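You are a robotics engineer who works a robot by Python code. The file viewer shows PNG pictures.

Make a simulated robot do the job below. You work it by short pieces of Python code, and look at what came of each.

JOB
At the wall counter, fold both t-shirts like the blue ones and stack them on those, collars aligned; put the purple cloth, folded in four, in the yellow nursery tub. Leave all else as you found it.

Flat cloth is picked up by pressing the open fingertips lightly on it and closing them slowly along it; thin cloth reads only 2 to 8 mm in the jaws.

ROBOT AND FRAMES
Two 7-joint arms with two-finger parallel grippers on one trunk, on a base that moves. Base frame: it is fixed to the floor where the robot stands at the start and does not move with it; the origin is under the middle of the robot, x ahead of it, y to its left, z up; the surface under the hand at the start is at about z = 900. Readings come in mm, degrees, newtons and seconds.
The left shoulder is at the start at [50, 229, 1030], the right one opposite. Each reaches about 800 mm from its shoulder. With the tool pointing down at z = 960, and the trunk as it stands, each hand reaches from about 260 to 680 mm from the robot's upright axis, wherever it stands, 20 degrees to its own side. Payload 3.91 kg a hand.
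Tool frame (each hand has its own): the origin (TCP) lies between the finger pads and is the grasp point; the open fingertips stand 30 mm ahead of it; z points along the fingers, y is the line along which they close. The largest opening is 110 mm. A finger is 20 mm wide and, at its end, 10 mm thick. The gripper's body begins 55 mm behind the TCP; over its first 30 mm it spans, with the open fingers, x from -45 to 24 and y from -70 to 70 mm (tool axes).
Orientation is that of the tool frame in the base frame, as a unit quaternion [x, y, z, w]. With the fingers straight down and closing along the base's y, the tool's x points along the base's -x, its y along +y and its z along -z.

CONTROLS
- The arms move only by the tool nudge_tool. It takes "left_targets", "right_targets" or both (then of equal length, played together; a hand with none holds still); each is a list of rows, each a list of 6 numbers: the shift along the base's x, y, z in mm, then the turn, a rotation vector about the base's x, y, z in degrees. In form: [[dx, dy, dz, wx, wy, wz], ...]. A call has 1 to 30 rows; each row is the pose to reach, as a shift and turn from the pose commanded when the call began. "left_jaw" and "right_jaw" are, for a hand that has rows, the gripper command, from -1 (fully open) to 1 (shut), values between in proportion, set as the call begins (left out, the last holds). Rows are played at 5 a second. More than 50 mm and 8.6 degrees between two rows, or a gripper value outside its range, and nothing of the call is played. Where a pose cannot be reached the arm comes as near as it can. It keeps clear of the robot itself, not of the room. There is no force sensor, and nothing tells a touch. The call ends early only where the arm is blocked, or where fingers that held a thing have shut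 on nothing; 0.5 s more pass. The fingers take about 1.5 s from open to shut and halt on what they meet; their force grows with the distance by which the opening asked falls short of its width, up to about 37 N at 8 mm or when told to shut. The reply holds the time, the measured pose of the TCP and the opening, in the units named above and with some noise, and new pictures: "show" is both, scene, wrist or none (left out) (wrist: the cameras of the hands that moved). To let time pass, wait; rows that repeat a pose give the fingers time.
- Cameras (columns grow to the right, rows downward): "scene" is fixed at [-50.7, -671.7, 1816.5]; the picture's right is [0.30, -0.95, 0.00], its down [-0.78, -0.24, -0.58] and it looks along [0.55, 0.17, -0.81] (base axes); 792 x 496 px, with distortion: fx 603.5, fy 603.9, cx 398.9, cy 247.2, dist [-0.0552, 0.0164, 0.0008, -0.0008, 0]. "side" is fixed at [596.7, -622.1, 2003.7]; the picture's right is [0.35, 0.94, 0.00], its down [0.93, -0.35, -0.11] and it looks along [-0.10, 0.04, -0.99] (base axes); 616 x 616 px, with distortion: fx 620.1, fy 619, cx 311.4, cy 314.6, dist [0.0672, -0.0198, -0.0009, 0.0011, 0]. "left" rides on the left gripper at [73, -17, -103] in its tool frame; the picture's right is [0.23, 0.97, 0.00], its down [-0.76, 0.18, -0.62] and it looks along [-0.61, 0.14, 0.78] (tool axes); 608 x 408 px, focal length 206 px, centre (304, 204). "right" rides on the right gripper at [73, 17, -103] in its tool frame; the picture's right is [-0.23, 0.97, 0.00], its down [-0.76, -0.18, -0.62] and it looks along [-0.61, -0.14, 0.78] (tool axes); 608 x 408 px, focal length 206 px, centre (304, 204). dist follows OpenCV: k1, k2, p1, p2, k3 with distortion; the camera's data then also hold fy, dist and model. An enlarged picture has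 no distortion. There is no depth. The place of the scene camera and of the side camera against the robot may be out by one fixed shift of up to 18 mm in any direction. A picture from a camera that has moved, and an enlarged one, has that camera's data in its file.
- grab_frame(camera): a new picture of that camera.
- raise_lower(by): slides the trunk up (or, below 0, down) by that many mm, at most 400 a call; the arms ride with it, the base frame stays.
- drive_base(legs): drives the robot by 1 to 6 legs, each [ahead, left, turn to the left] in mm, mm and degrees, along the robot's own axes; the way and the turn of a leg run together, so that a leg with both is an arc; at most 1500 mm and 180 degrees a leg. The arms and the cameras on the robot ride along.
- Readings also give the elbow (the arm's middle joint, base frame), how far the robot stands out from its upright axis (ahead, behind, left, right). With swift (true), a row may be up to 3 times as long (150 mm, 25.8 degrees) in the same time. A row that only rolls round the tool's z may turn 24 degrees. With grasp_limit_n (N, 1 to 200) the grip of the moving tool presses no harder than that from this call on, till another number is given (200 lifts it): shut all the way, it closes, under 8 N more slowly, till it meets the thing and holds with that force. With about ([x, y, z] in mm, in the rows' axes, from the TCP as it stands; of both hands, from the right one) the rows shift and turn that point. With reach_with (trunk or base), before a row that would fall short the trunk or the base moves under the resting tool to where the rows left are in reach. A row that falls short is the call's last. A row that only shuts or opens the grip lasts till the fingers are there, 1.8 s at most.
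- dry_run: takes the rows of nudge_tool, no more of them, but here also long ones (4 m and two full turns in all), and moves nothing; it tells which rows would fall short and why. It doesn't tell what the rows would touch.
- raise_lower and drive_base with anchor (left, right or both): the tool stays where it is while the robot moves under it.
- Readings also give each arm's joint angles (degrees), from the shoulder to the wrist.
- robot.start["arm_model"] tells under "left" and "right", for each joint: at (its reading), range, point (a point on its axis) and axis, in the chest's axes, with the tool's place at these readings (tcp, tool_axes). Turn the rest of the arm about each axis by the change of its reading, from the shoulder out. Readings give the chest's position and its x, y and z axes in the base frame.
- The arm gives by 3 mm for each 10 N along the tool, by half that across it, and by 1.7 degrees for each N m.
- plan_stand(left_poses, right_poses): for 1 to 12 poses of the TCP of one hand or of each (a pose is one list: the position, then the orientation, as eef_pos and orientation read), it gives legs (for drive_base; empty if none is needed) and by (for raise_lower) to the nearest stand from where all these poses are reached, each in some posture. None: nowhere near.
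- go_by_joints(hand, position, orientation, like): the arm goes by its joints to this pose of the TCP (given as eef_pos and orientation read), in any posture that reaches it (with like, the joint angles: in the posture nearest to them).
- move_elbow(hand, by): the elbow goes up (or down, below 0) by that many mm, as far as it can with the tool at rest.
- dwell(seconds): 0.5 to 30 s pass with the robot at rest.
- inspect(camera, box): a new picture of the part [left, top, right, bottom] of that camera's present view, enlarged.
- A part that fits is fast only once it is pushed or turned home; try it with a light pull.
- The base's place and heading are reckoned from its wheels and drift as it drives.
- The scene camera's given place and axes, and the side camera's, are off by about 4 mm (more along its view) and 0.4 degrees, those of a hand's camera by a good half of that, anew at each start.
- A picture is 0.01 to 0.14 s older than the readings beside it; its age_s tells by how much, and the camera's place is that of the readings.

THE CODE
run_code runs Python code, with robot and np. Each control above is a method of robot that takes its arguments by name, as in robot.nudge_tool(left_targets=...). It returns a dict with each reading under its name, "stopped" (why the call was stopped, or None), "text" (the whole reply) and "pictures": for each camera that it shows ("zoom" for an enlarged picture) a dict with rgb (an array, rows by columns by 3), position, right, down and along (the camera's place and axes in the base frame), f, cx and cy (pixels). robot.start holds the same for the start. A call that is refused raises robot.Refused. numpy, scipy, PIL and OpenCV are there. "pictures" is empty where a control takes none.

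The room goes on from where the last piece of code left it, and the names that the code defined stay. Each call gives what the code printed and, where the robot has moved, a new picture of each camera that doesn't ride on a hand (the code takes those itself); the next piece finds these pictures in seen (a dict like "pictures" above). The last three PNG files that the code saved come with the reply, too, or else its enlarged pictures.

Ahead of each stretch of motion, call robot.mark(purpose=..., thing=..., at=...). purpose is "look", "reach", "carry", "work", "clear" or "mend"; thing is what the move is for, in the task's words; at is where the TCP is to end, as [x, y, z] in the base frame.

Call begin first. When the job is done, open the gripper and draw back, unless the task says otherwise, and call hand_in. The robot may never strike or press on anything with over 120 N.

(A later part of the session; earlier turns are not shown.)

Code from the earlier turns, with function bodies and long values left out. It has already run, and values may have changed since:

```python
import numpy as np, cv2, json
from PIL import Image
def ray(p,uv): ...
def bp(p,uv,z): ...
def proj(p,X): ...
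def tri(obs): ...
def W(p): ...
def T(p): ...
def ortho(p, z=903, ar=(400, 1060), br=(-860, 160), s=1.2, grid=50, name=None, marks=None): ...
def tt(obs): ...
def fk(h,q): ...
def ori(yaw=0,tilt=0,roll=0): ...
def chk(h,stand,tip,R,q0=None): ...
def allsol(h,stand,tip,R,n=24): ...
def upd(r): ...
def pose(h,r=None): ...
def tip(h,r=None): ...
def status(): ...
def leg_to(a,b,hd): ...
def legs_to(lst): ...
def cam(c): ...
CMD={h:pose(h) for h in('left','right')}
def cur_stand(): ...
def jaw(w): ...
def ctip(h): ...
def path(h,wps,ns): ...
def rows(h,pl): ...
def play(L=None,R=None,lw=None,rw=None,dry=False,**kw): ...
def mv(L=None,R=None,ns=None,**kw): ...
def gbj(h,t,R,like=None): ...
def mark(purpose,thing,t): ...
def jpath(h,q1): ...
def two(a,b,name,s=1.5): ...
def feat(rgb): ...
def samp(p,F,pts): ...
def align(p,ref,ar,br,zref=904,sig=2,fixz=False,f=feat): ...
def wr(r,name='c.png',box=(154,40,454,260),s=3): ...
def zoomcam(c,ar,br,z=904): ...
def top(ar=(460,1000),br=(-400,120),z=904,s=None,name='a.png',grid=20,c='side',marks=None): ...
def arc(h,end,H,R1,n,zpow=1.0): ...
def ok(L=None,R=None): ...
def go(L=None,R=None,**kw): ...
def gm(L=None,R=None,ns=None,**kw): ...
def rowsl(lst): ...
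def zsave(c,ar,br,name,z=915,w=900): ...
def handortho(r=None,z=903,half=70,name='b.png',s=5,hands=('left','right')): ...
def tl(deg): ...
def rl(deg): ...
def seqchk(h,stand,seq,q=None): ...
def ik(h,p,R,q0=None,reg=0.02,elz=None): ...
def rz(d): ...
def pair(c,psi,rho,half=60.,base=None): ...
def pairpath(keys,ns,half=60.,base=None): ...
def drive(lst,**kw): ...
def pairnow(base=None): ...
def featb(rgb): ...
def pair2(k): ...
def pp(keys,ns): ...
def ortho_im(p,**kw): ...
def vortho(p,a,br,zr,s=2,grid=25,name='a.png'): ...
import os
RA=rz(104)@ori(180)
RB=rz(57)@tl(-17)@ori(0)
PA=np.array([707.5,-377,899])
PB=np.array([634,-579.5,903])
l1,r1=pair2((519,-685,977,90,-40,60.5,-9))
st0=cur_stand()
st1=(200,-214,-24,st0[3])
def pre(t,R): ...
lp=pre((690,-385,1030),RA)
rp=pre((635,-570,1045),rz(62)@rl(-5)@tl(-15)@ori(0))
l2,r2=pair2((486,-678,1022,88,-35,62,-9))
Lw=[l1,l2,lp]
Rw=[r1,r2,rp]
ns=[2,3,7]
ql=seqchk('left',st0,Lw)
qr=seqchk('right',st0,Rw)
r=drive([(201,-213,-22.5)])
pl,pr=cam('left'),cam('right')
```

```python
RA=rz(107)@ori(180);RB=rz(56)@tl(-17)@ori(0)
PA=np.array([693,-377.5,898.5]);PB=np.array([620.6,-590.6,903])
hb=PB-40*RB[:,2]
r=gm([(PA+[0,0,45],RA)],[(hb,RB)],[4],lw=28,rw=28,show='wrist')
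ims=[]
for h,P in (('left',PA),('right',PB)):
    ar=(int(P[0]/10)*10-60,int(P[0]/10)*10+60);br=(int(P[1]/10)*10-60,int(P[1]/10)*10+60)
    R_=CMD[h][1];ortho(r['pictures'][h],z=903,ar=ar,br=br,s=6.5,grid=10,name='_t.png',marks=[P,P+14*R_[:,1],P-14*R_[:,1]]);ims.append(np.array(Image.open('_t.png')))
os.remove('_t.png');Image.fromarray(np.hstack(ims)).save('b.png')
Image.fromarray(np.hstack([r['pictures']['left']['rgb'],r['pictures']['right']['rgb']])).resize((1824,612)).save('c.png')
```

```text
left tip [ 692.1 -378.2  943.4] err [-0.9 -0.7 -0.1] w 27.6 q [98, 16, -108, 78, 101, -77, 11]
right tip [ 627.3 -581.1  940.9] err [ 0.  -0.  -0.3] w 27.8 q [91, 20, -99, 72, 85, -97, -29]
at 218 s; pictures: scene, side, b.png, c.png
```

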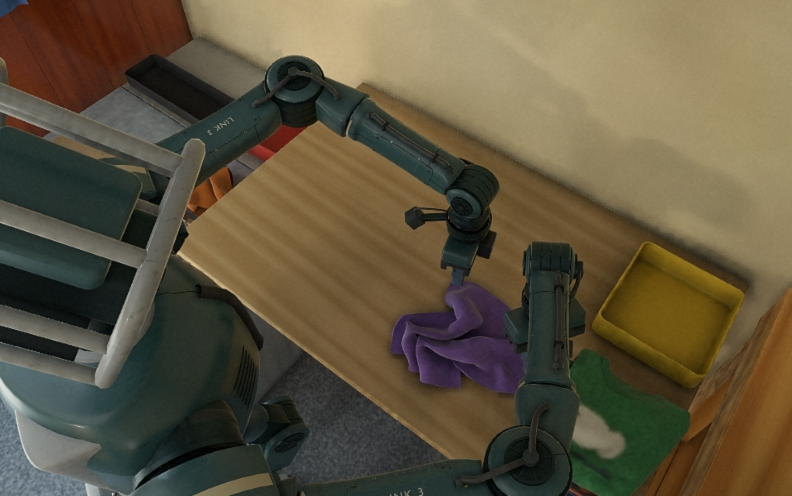

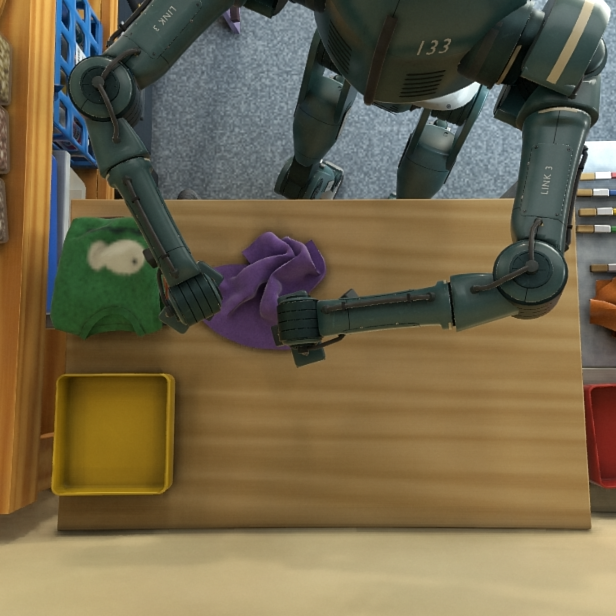

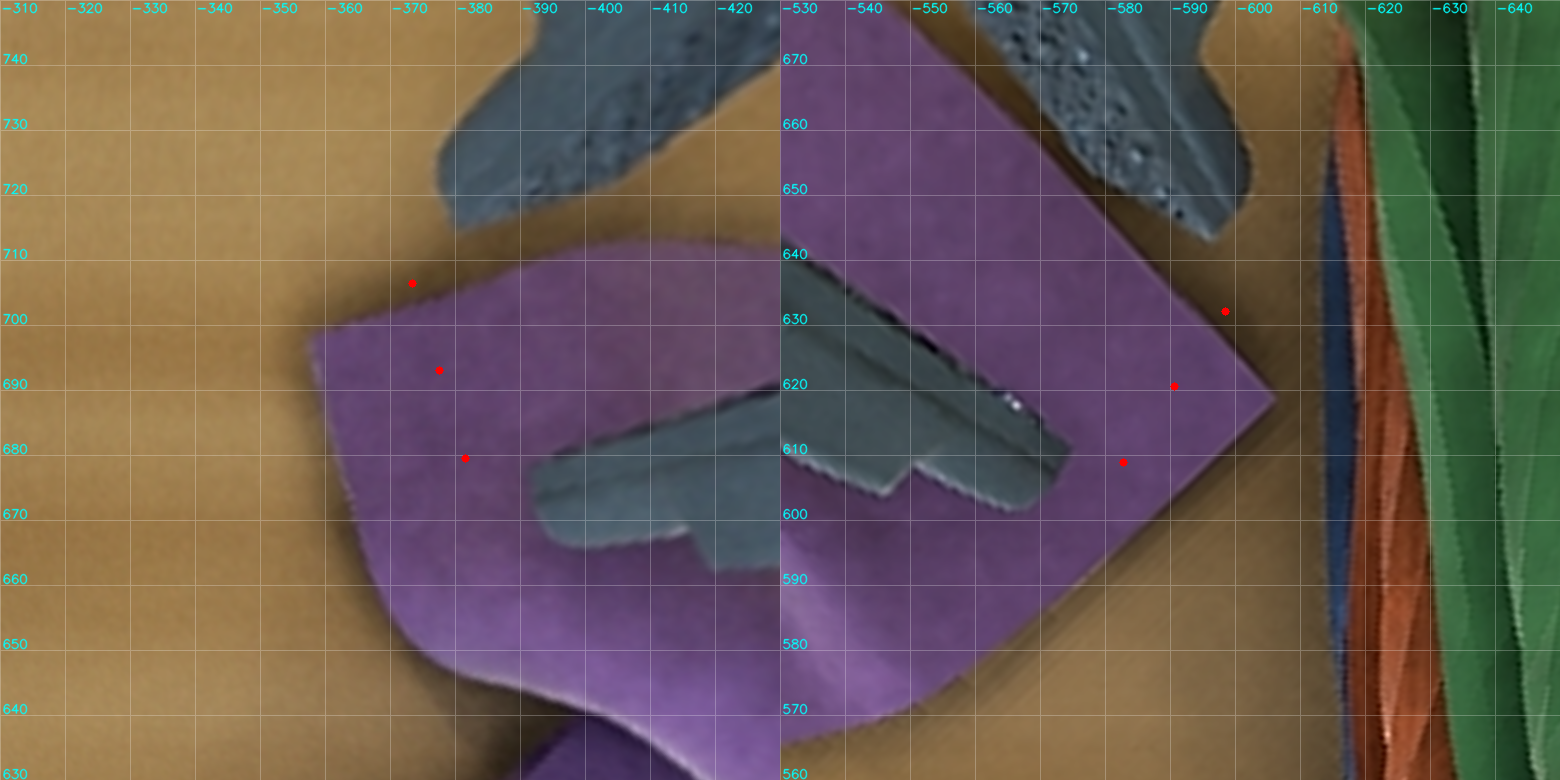

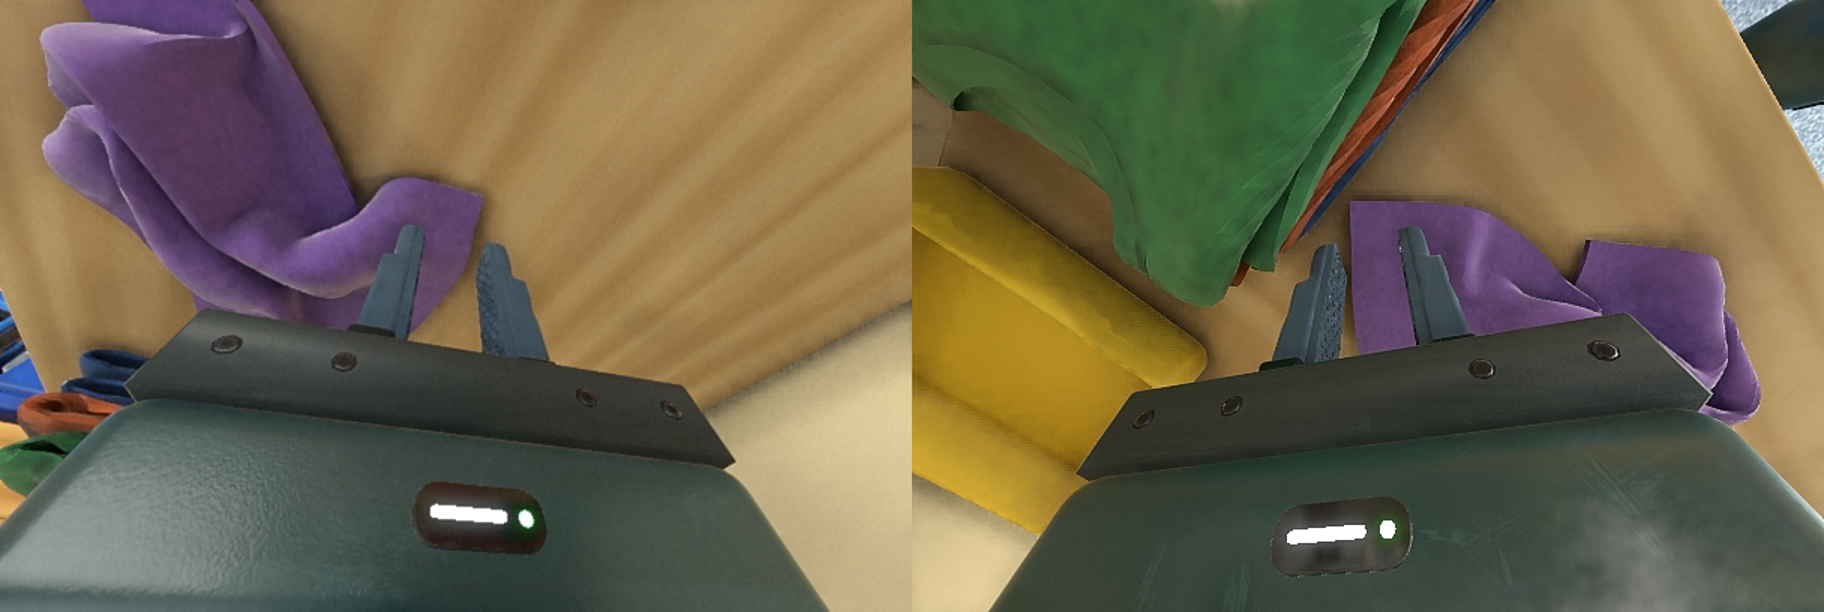

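```python
PA=np.array([693.5,-377,898.5]);PB=np.array([622,-588.8,902])
r=gm([(PA+[0,0,12],None),(PA,None)],[(PB-12*RB[:,2],None),(PB,None)],[2,2])
```

```text
left tip [ 692.6 -377.1  901.4] err [-0.9  0.1  2.9] w 27.6 q [94, 15, -109, 77, 98, -73, 11]
right tip [ 622.2 -587.7  906. ] err [0.1 1.  4. ] w 27.8 q [88, 21, -101, 71, 84, -93, -29]
at 219 s; pictures: scene, side
```

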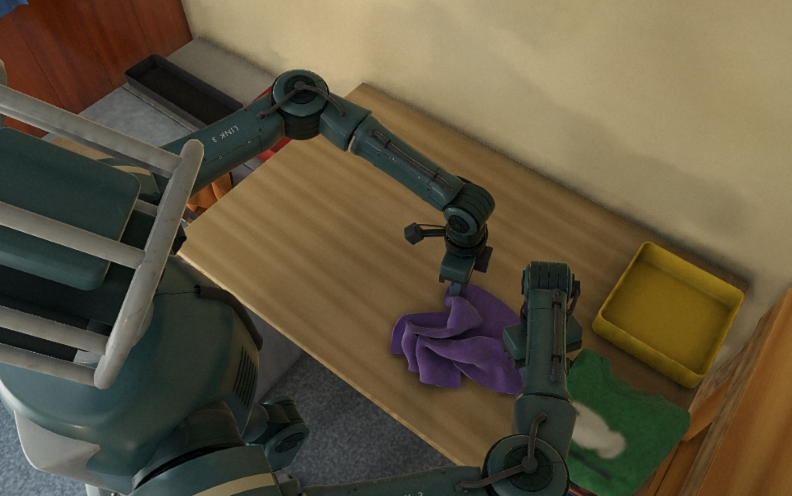

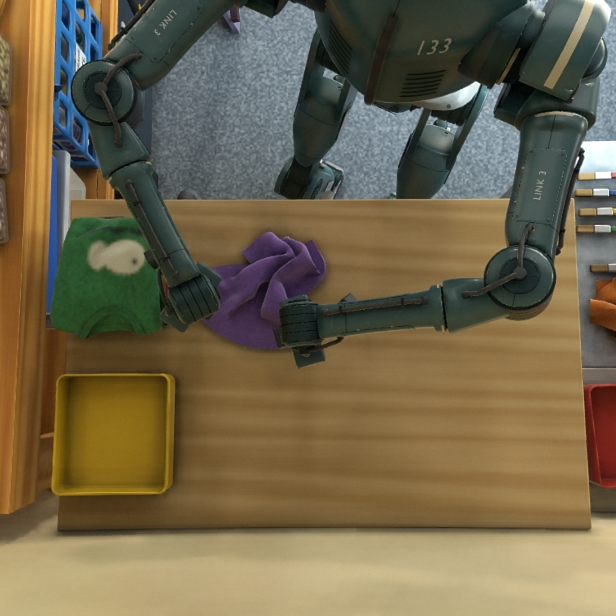

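```python
r=gm([(PA+[0,0,.7],None)],[(PB+[0,0,1.7],None)],[5],lw=0,rw=0,grasp_limit_n=35)
def zz(name='b.png'):
    a=robot.inspect(camera='left',box=[200,80,400,220])['pictures']['zoom']['rgb']
    b=robot.inspect(camera='right',box=[208,80,408,220])['pictures']['zoom']['rgb']
    Image.fromarray(np.hstack([a,b])).resize((1824,612)).save(name)
zz()
```

```text
left tip [ 692.4 -377.1  901.7] err [-1.2  0.1  2.5] w 4.0 q [94, 15, -109, 77, 98, -73, 11]
right tip [ 621.8 -588.3  906.2] err [-0.4  0.5  2.5] w 3.8 q [88, 21, -101, 72, 83, -93, -29]
at 221 s; pictures: scene, side, b.png
```

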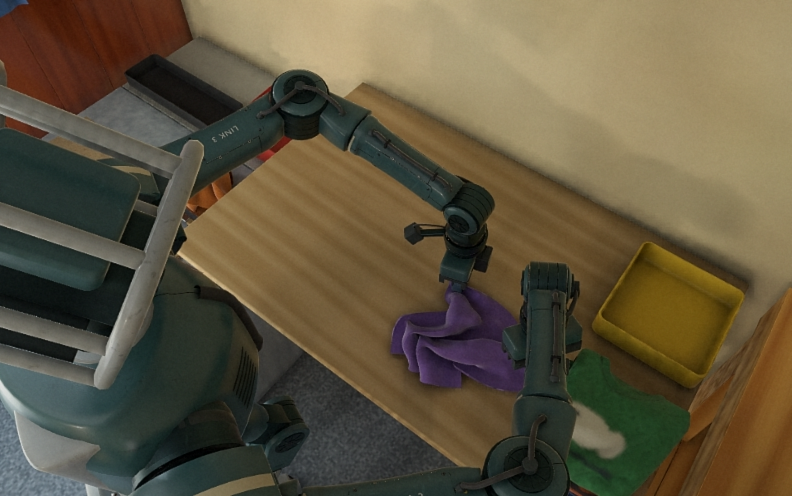

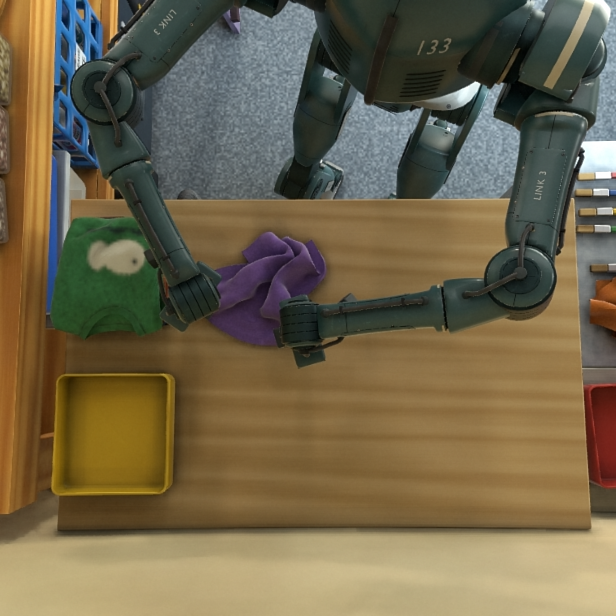

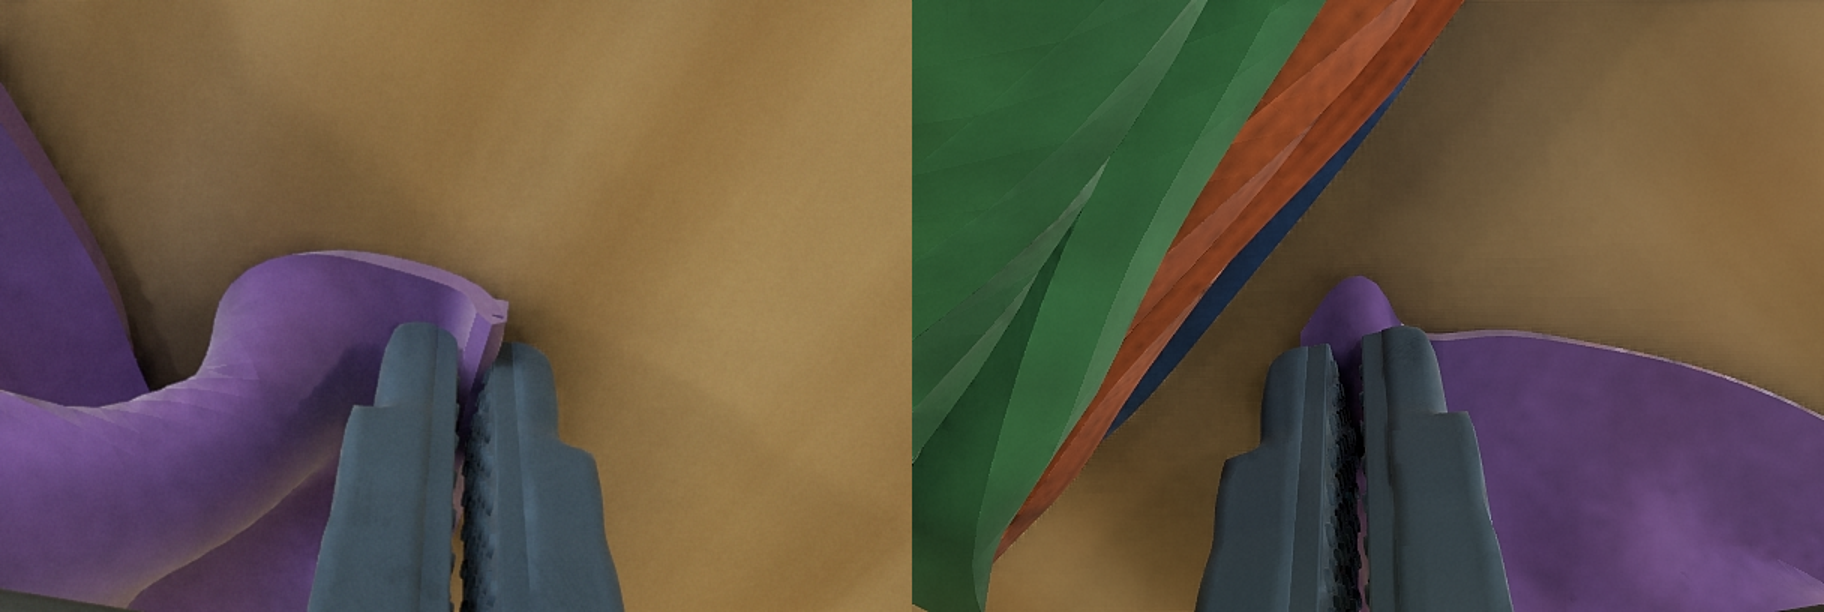

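```python
def pc(a,b,z,psi,rho,half,lL=0,lR=-14):
    c=np.array([a,b,z],float);d=rz(psi)@np.array([half,0,0]);M=rz(psi)@rl(rho)
    return (c+d,M@tl(lL)@ori(180)),(c-d,M@tl(lR)@ori(0))
mark('work','purple cloth',(650,-335,915))
l1,r1=pc(650,-472,950,71,-3,113);l1=(l1[0],rz(96)@rl(-3)@ori(180));r1=(r1[0],rz(59)@rl(-3)@tl(-17)@ori(0))
l2,r2=pc(615,-435,1070,68,-14,117);l2=(l2[0],rz(76)@rl(-14)@ori(180))
l3,r3=pc(590,-402,1200,65,-25,118.5)
Lw=[l1,l2,l3];Rw=[r1,r2,r3]
r=gm(Lw,Rw,[3,4,5],grasp_limit_n=200,show='wrist');status()
Image.fromarray(np.hstack([r['pictures']['left']['rgb'],r['pictures']['right']['rgb']])).resize((1824,612)).save('b.png')
```

```text
left tip [ 639.2 -294.8 1200.3] err [-0.9 -0.2  0.3] w 4.0 q [129, 35, -94, 111, 102, -90, -15]
right tip [ 539.6 -509.7 1200.2] err [-0.3 -0.3  0.1] w 2.8 q [129, 30, -95, 109, 100, -102, -11]
left tip [ 639.2 -294.8 1200.3] dir [ 0.39 -0.18 -0.91] y [ 0.82 -0.38  0.42] w 4.0 q [129.  35. -94. 111. 102. -90. -15.] el [ 595.   39. 1356.]
right tip [ 539.6 -509.7 1200.2] dir [ 0.27 -0.39 -0.88] y [-0.82  0.38 -0.42] w 2.8 q [ 129.   30.  -95.  109.  100. -102.  -11.] el [ 294. -657. 1366.]
t 224.0 stand [ 201.5 -208.6] -24.3 chest z 1191.1 out [450.0, 300.0, 450.0, 420.0]
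at 225 s; pictures: scene, side, b.png
```

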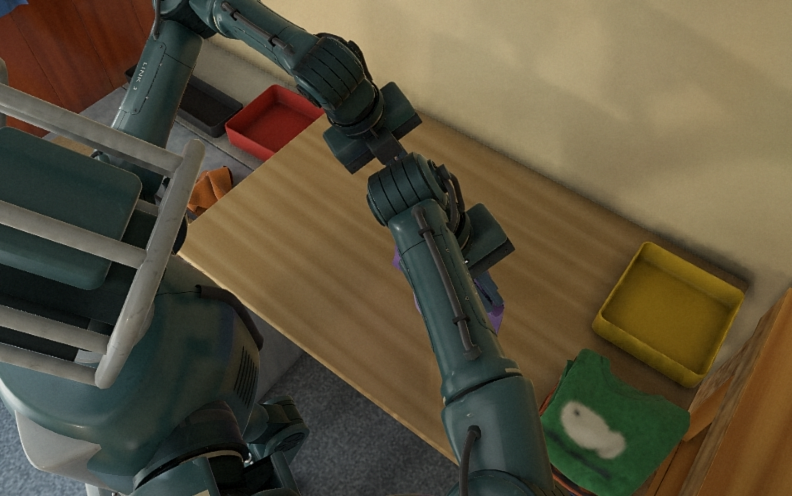

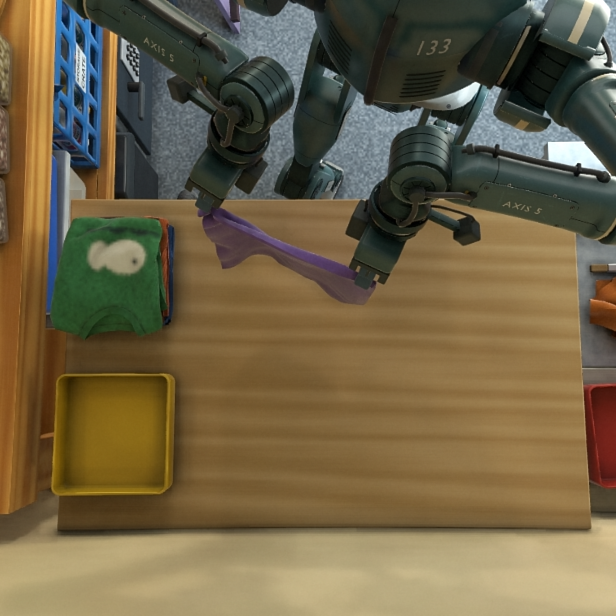

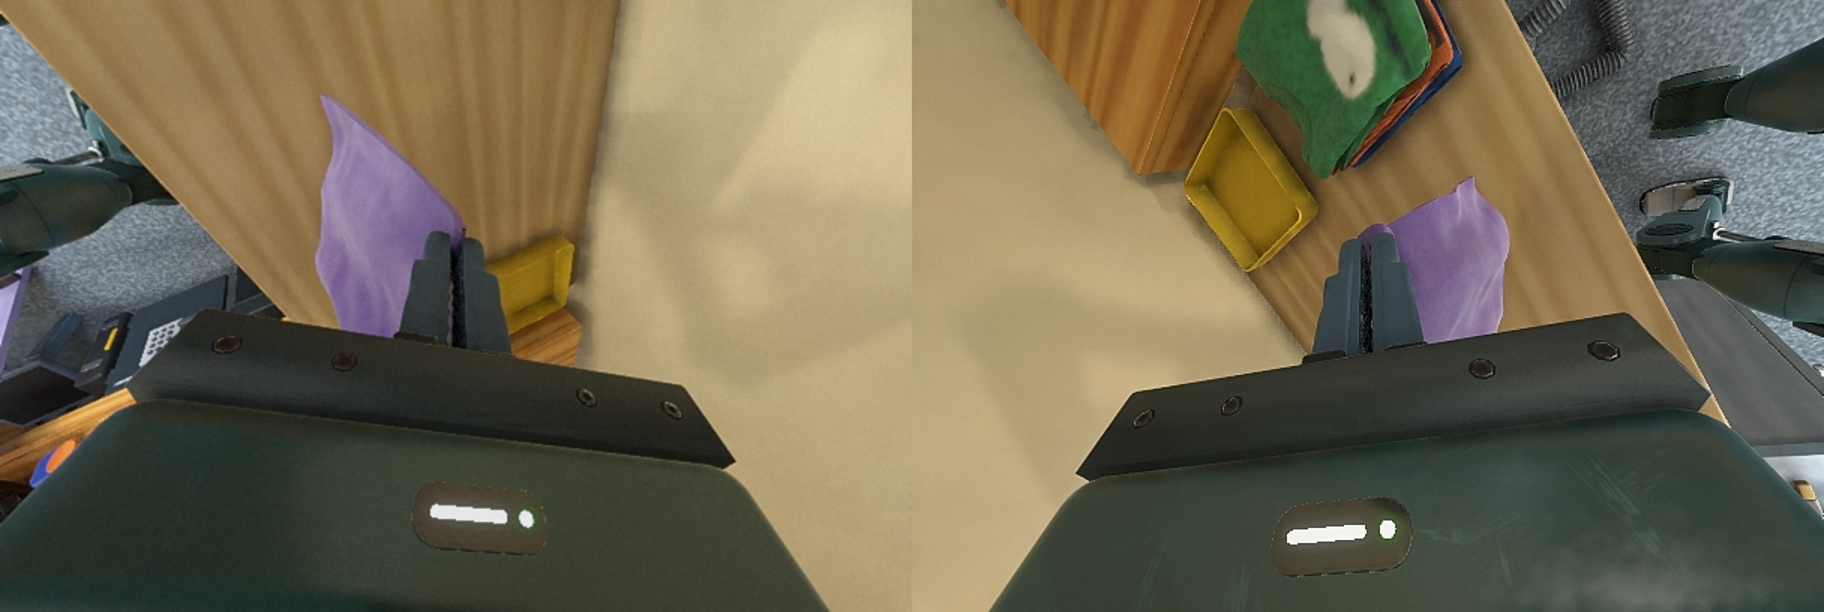

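```python
r=drive([(214,-206,2)]);print(r['stopped'])
pl,pr=cam('left'),cam('right')
Image.fromarray(np.hstack([pl['rgb'],pr['rgb']])).resize((1824,612)).save('b.png')
ps=robot.inspect(camera='scene',box=[240,100,480,340])['pictures']['zoom'];Image.fromarray(ps['rgb']).resize((1584,992)).save('c.png')
p=top(ar=(520,760),br=(-400,-50),z=1195,name='a.png')
```

```text
left tip [ 642.8  -93.1 1200.1] dir [ 0.42  0.01 -0.91] y [0.91 0.01 0.43] w 4.0 q [129.  35. -94. 111. 102. -90. -15.] el [ 458.  189. 1356.]
right tip [ 646.5 -329.5 1200.4] dir [ 0.42 -0.24 -0.88] y [-0.91 -0.02 -0.42] w 2.8 q [ 129.   30.  -95.  109.  100. -102.  -11.] el [ 490. -570. 1366.]
t 229.4 stand [ 211.  -211.5] 1.5 chest z 1190.9 out [450.0, 300.0, 450.0, 430.0]
None
at 232 s; pictures: scene, side, b.png, c.png, a.png
```

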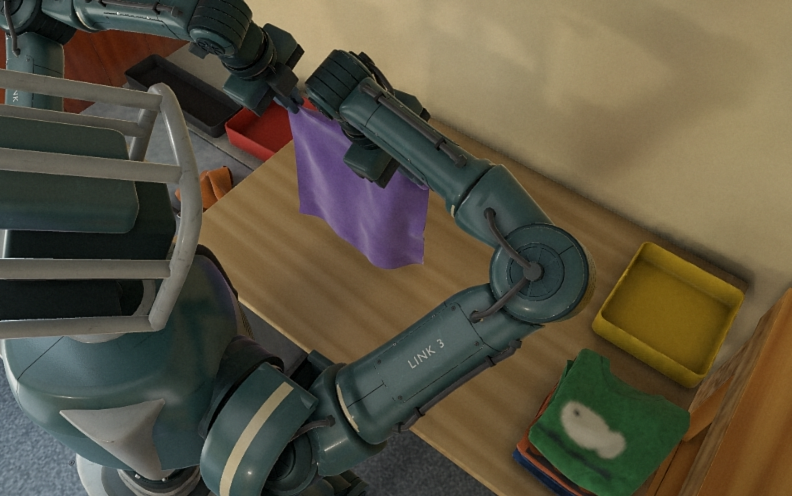

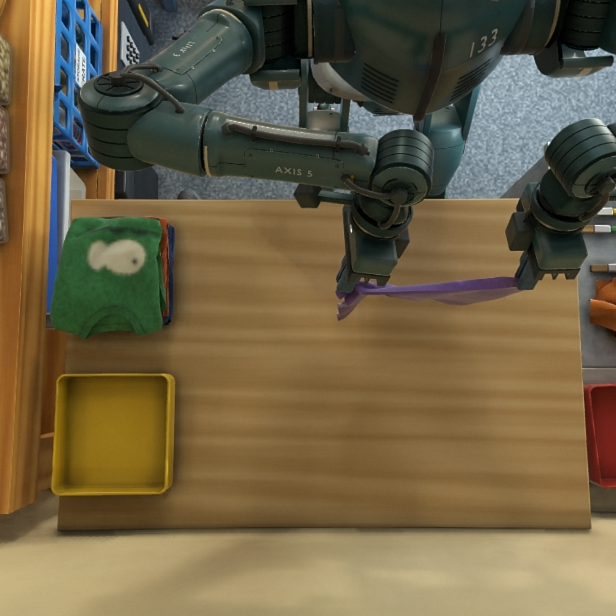

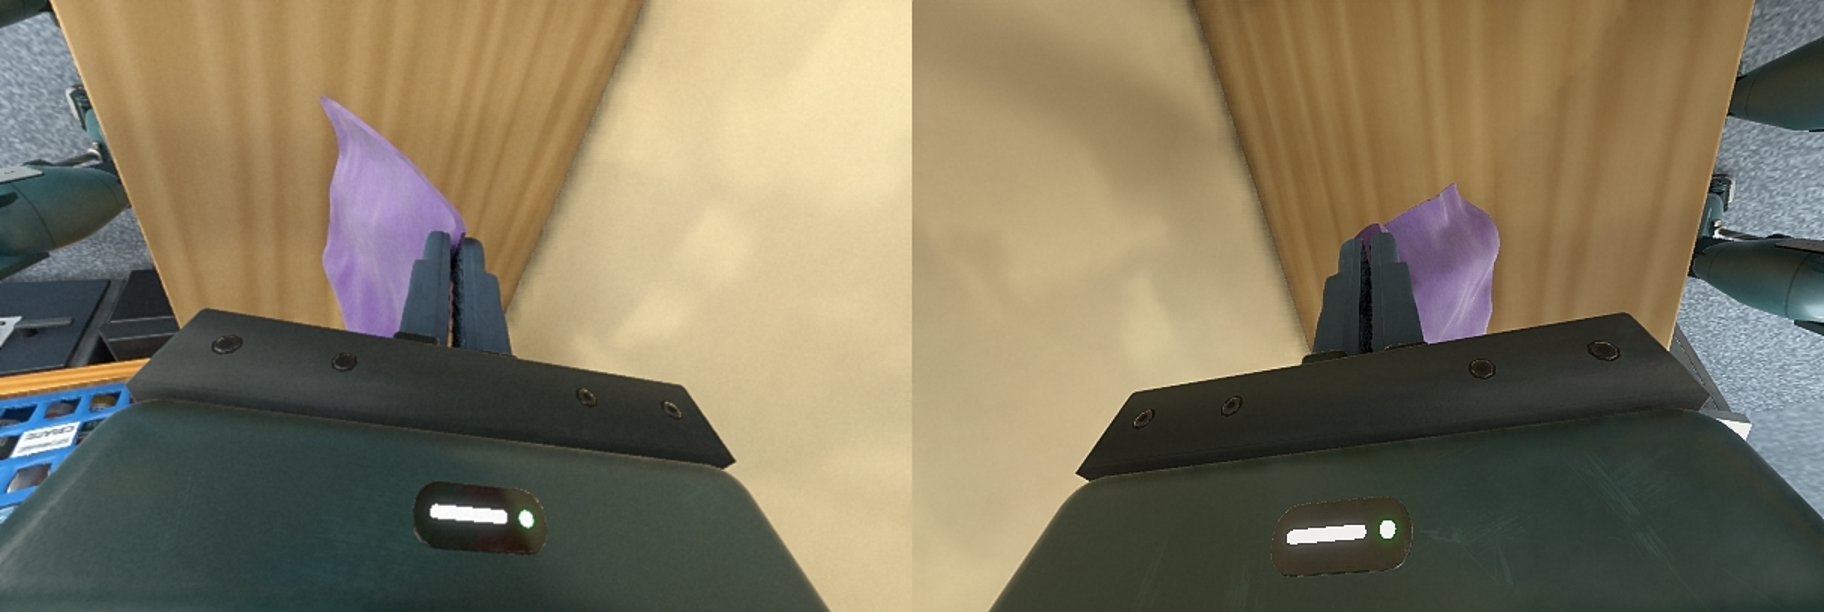

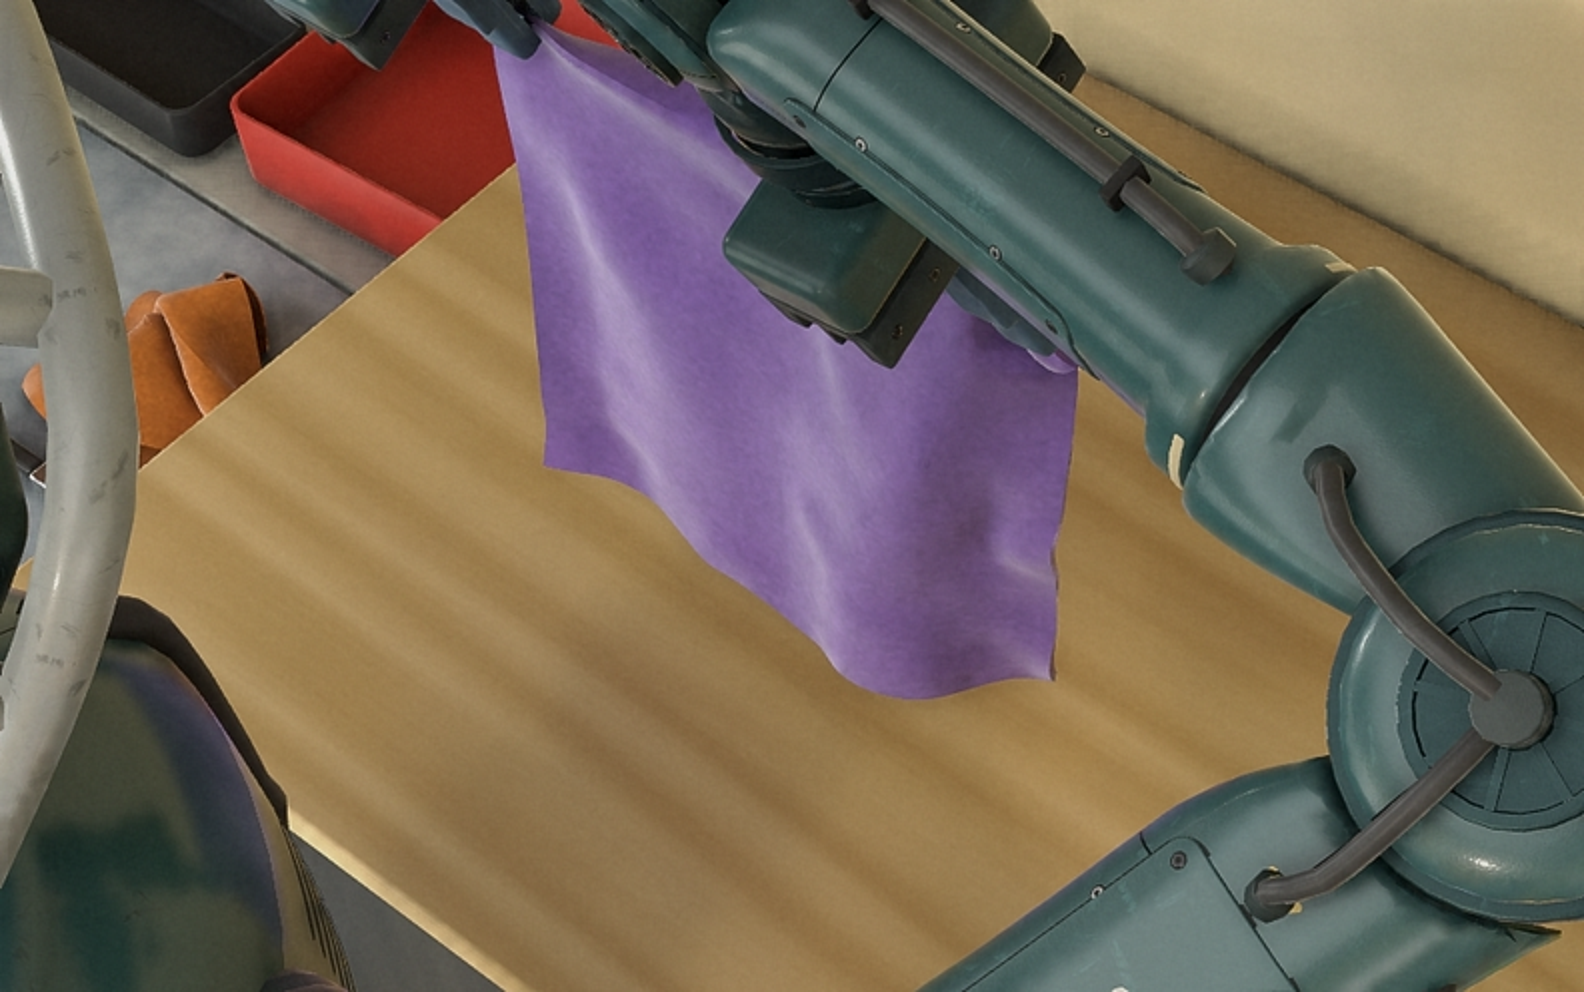

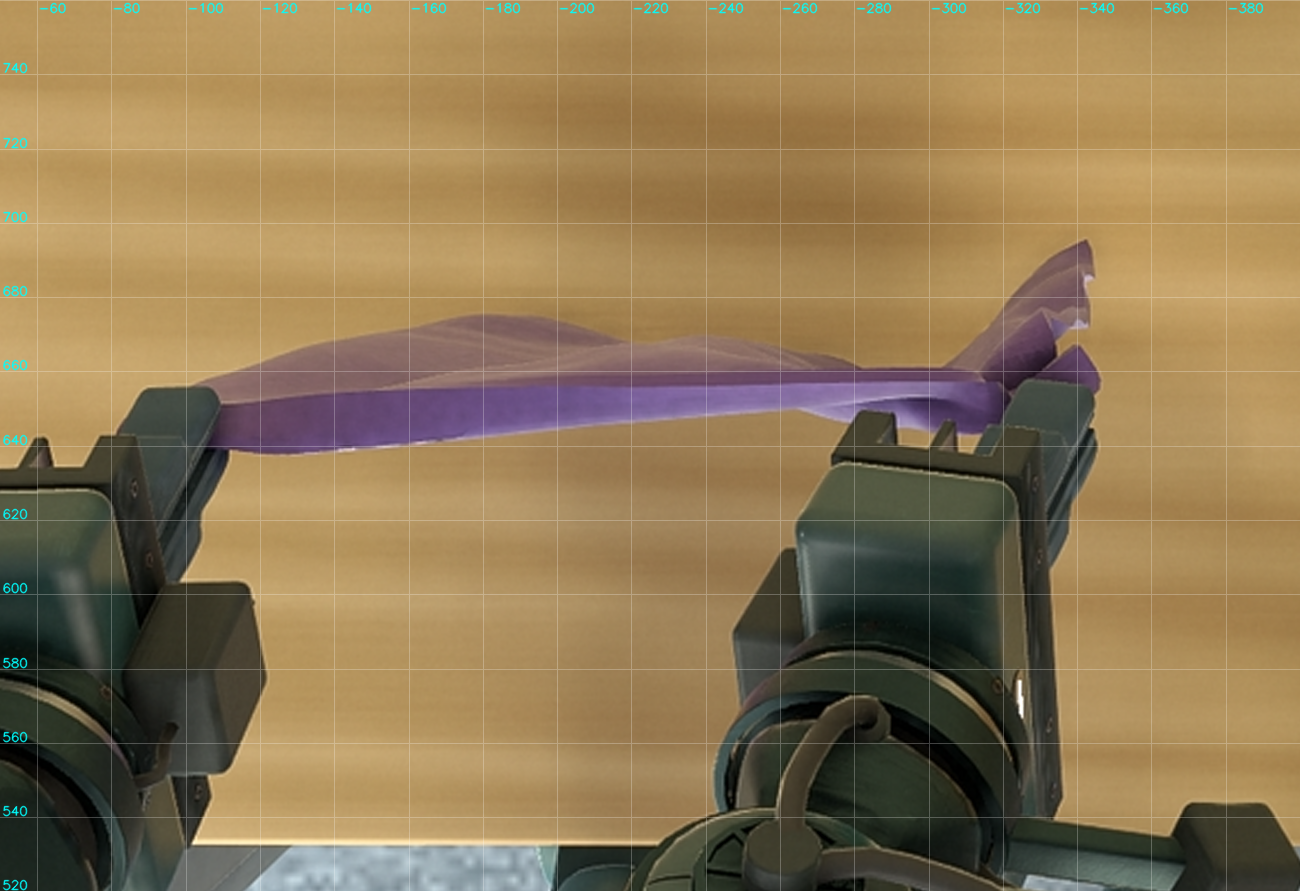

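```python
print('D',tt([(ps,(545/2,466/2)),(pl,(321/1.5,96/1.5))]))
print('C',tt([(ps,(1053/2,680/2)),(pr,((1454-912)/1.5,183/1.5))]))
vortho(ps,650,(-400,-40),(880,1240),s=3,grid=20,name='a.png')
```

```text
D (array([619.6, -77.1, 949. ]), [7.2, 7.2])
C (array([ 664.7, -330.7,  960.6]), [0.7, 0.7])
at 232 s; pictures: a.png
```

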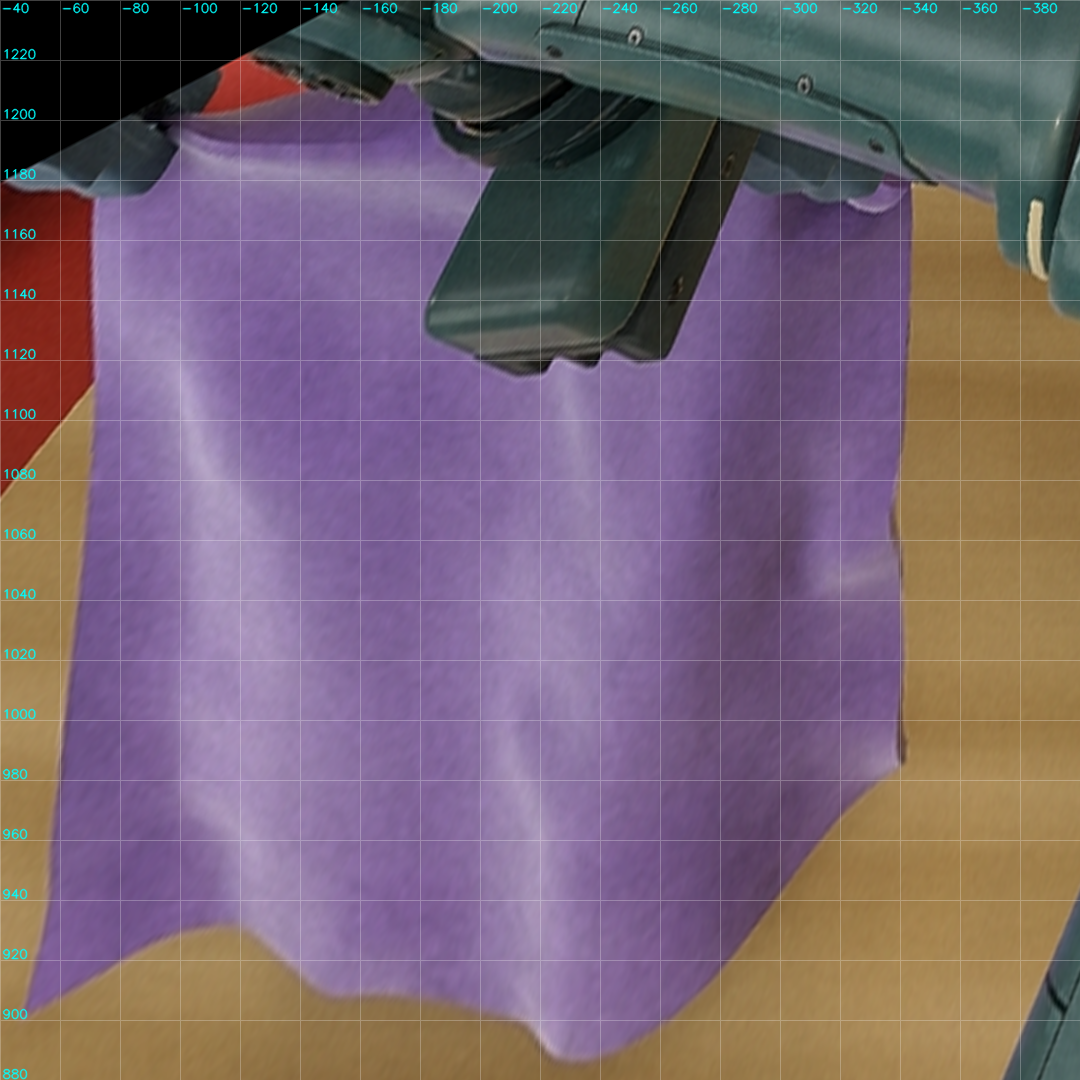

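```python
def pcs(keys,ns):
    w=[pc(*k) for k in keys];return [x[0] for x in w],[x[1] for x in w],ns
keys=[(618,-212,1168,90.5,-22,119),(652,-212,1143,90.5,-22,119),(698,-212,1122,90.5,-22,119),(762,-212,1062,90.5,-24,119),(812,-212,1010,90.5,-26,119)]
r=gm(*pcs(keys,[2,2,2,3,3]),show='wrist')
Image.fromarray(np.hstack([r['pictures']['left']['rgb'],r['pictures']['right']['rgb']])).resize((1824,612)).save('b.png')
p=top(ar=(580,900),br=(-400,-30),z=904,name='a.png')
p=top(ar=(580,900),br=(-400,-30),z=904,name='c.png',c='scene')
```

```text
left tip [ 811.   -92.2 1009.2] err [ 0.   0.8 -0.9] w 4.0 q [104, 25, -107, 86, 80, -67, -26]
right tip [ 813.3 -331.5 1009.5] err [ 0.3 -0.5 -0.5] w 2.8 q [105, 22, -110, 85, 75, -79, -20]
at 236 s; pictures: scene, side, b.png, a.png, c.png
```

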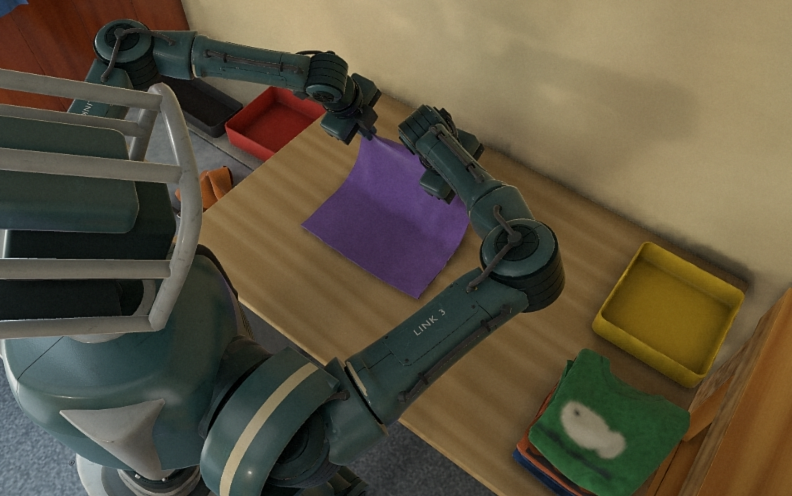

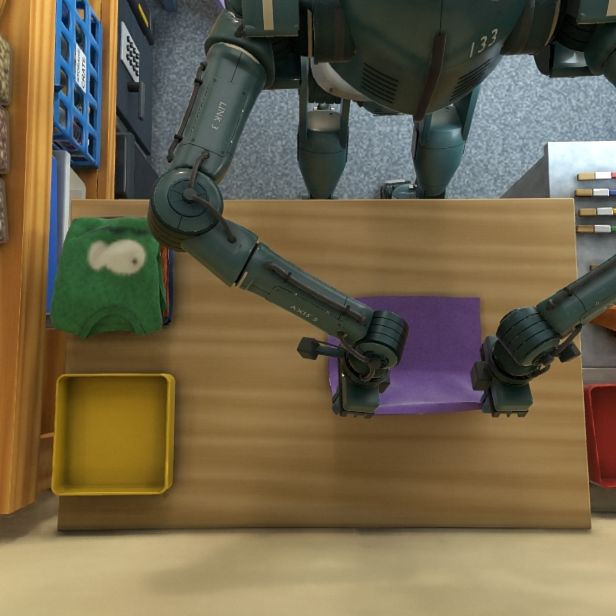

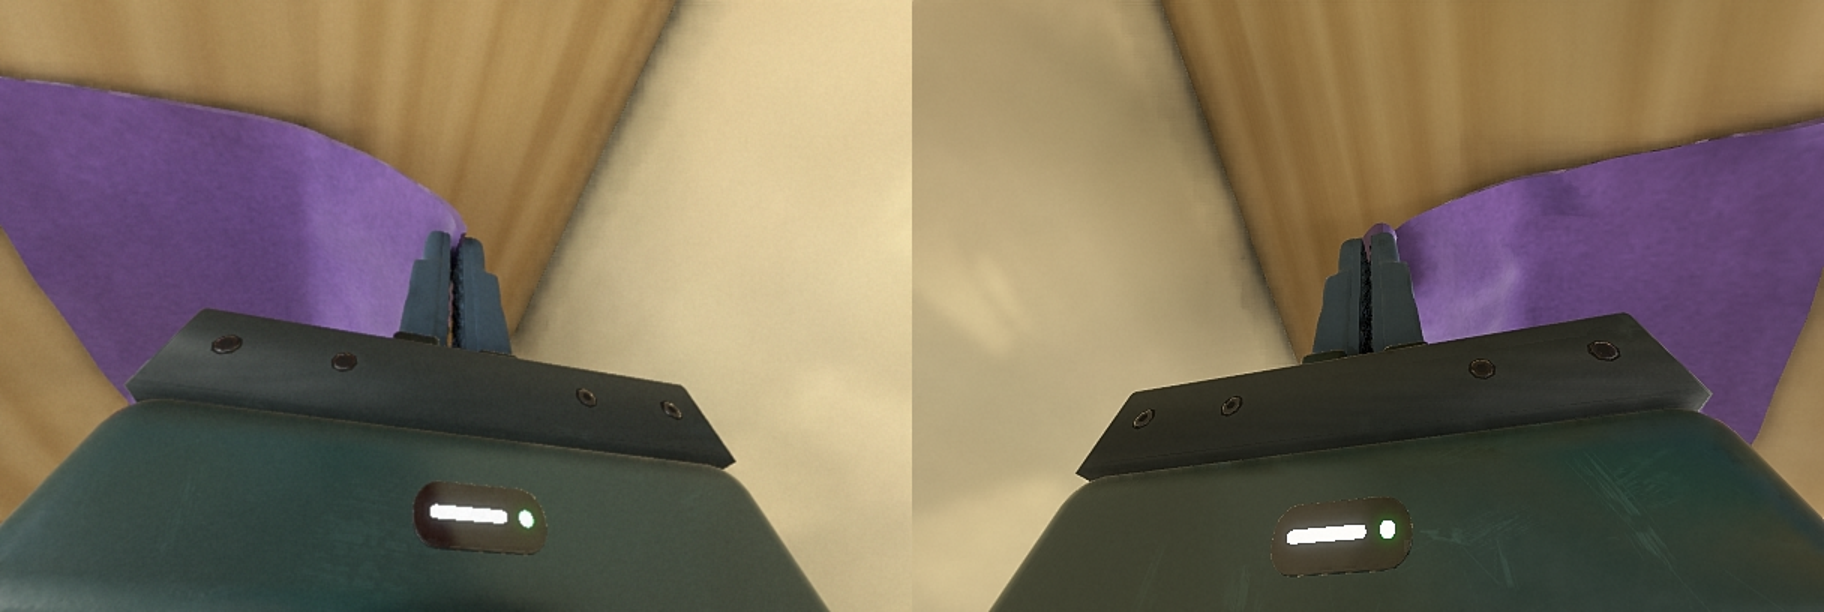

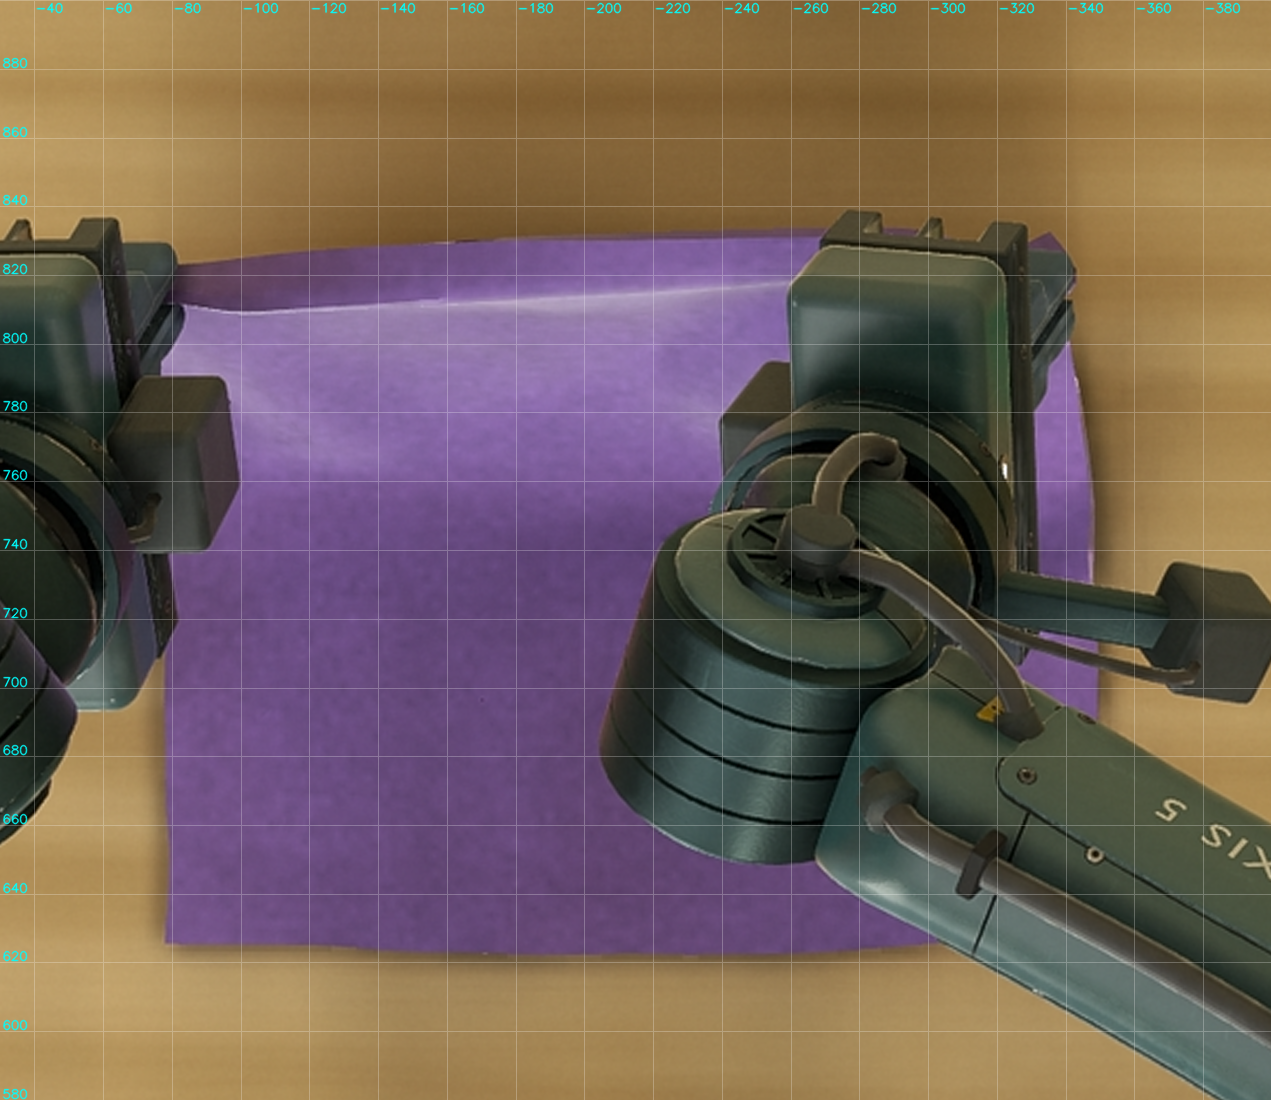

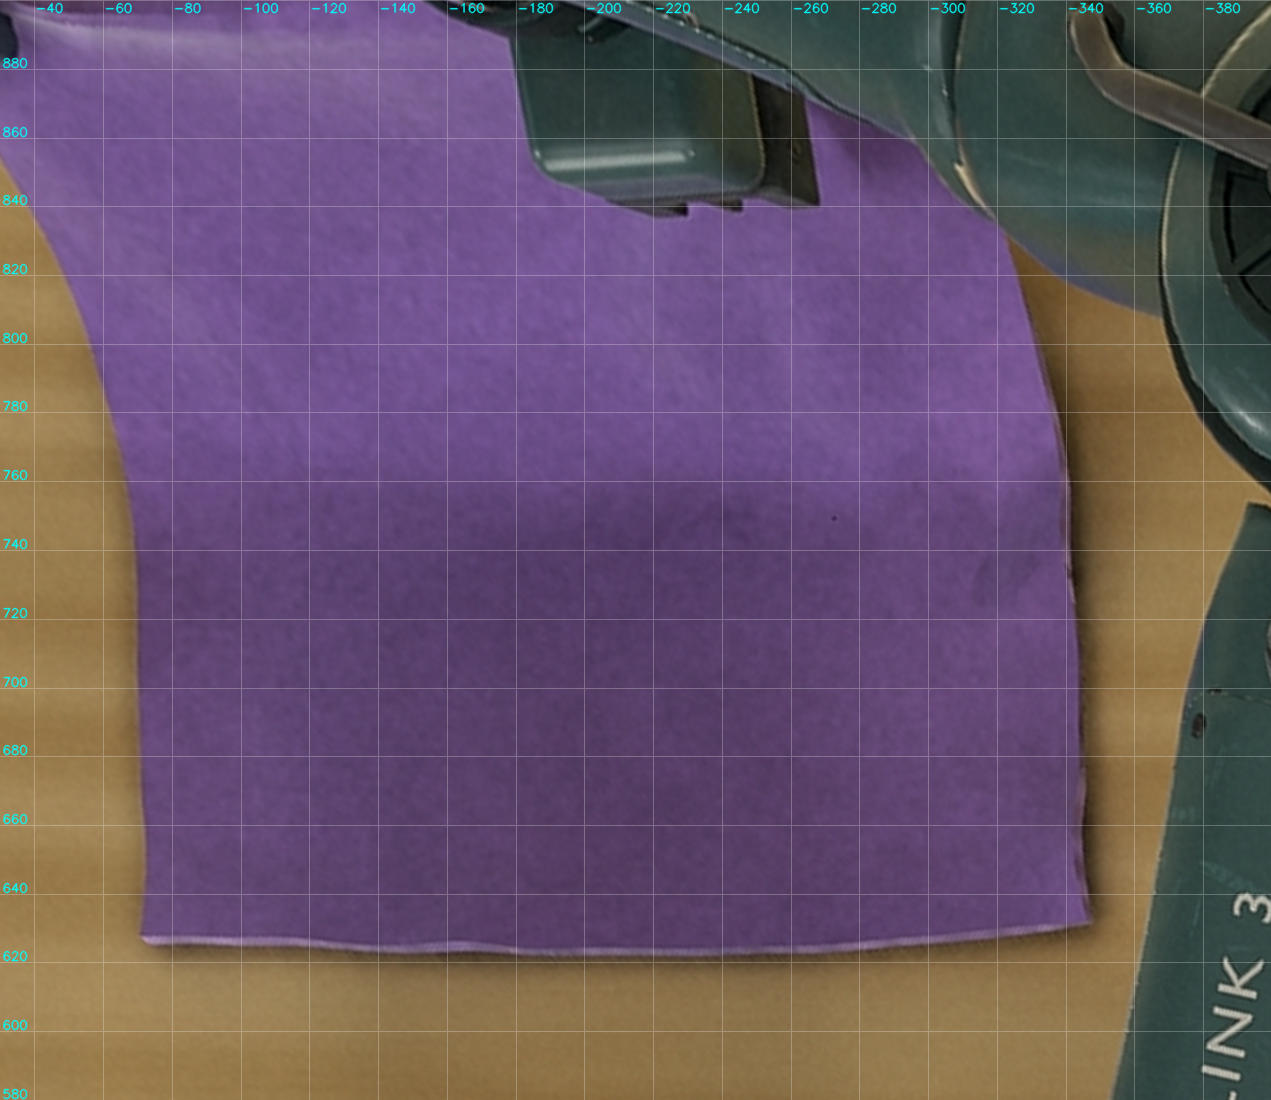

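```python
keys=[(778,-212,1003,90.7,-28,119.5),(725,-212,984,91,-31,119.5),(673,-212,946,91,-34,120),(646,-212,917,91,-36,120)]
r=gm(*pcs(keys,[2,2,2,2]),show='wrist')
Image.fromarray(np.hstack([r['pictures']['left']['rgb'],r['pictures']['right']['rgb']])).resize((1824,612)).save('b.png')
p=top(ar=(580,820),br=(-400,-30),z=908,name='a.png')
handortho(r,z=906,name='c.png',half=60,s=6)
```

```text
left tip [644.4 -91.9 916.8] err [ 0.6  0.1 -0.1] w 3.8 q [97, 33, -118, 129, 42, -75, 19]
right tip [ 647.5 -332.1  916.7] err [-0.7 -0.2 -0.3] w 2.6 q [99, 26, -120, 126, 49, -88, 24]
at 238 s; pictures: scene, side, b.png, a.png, c.png
```

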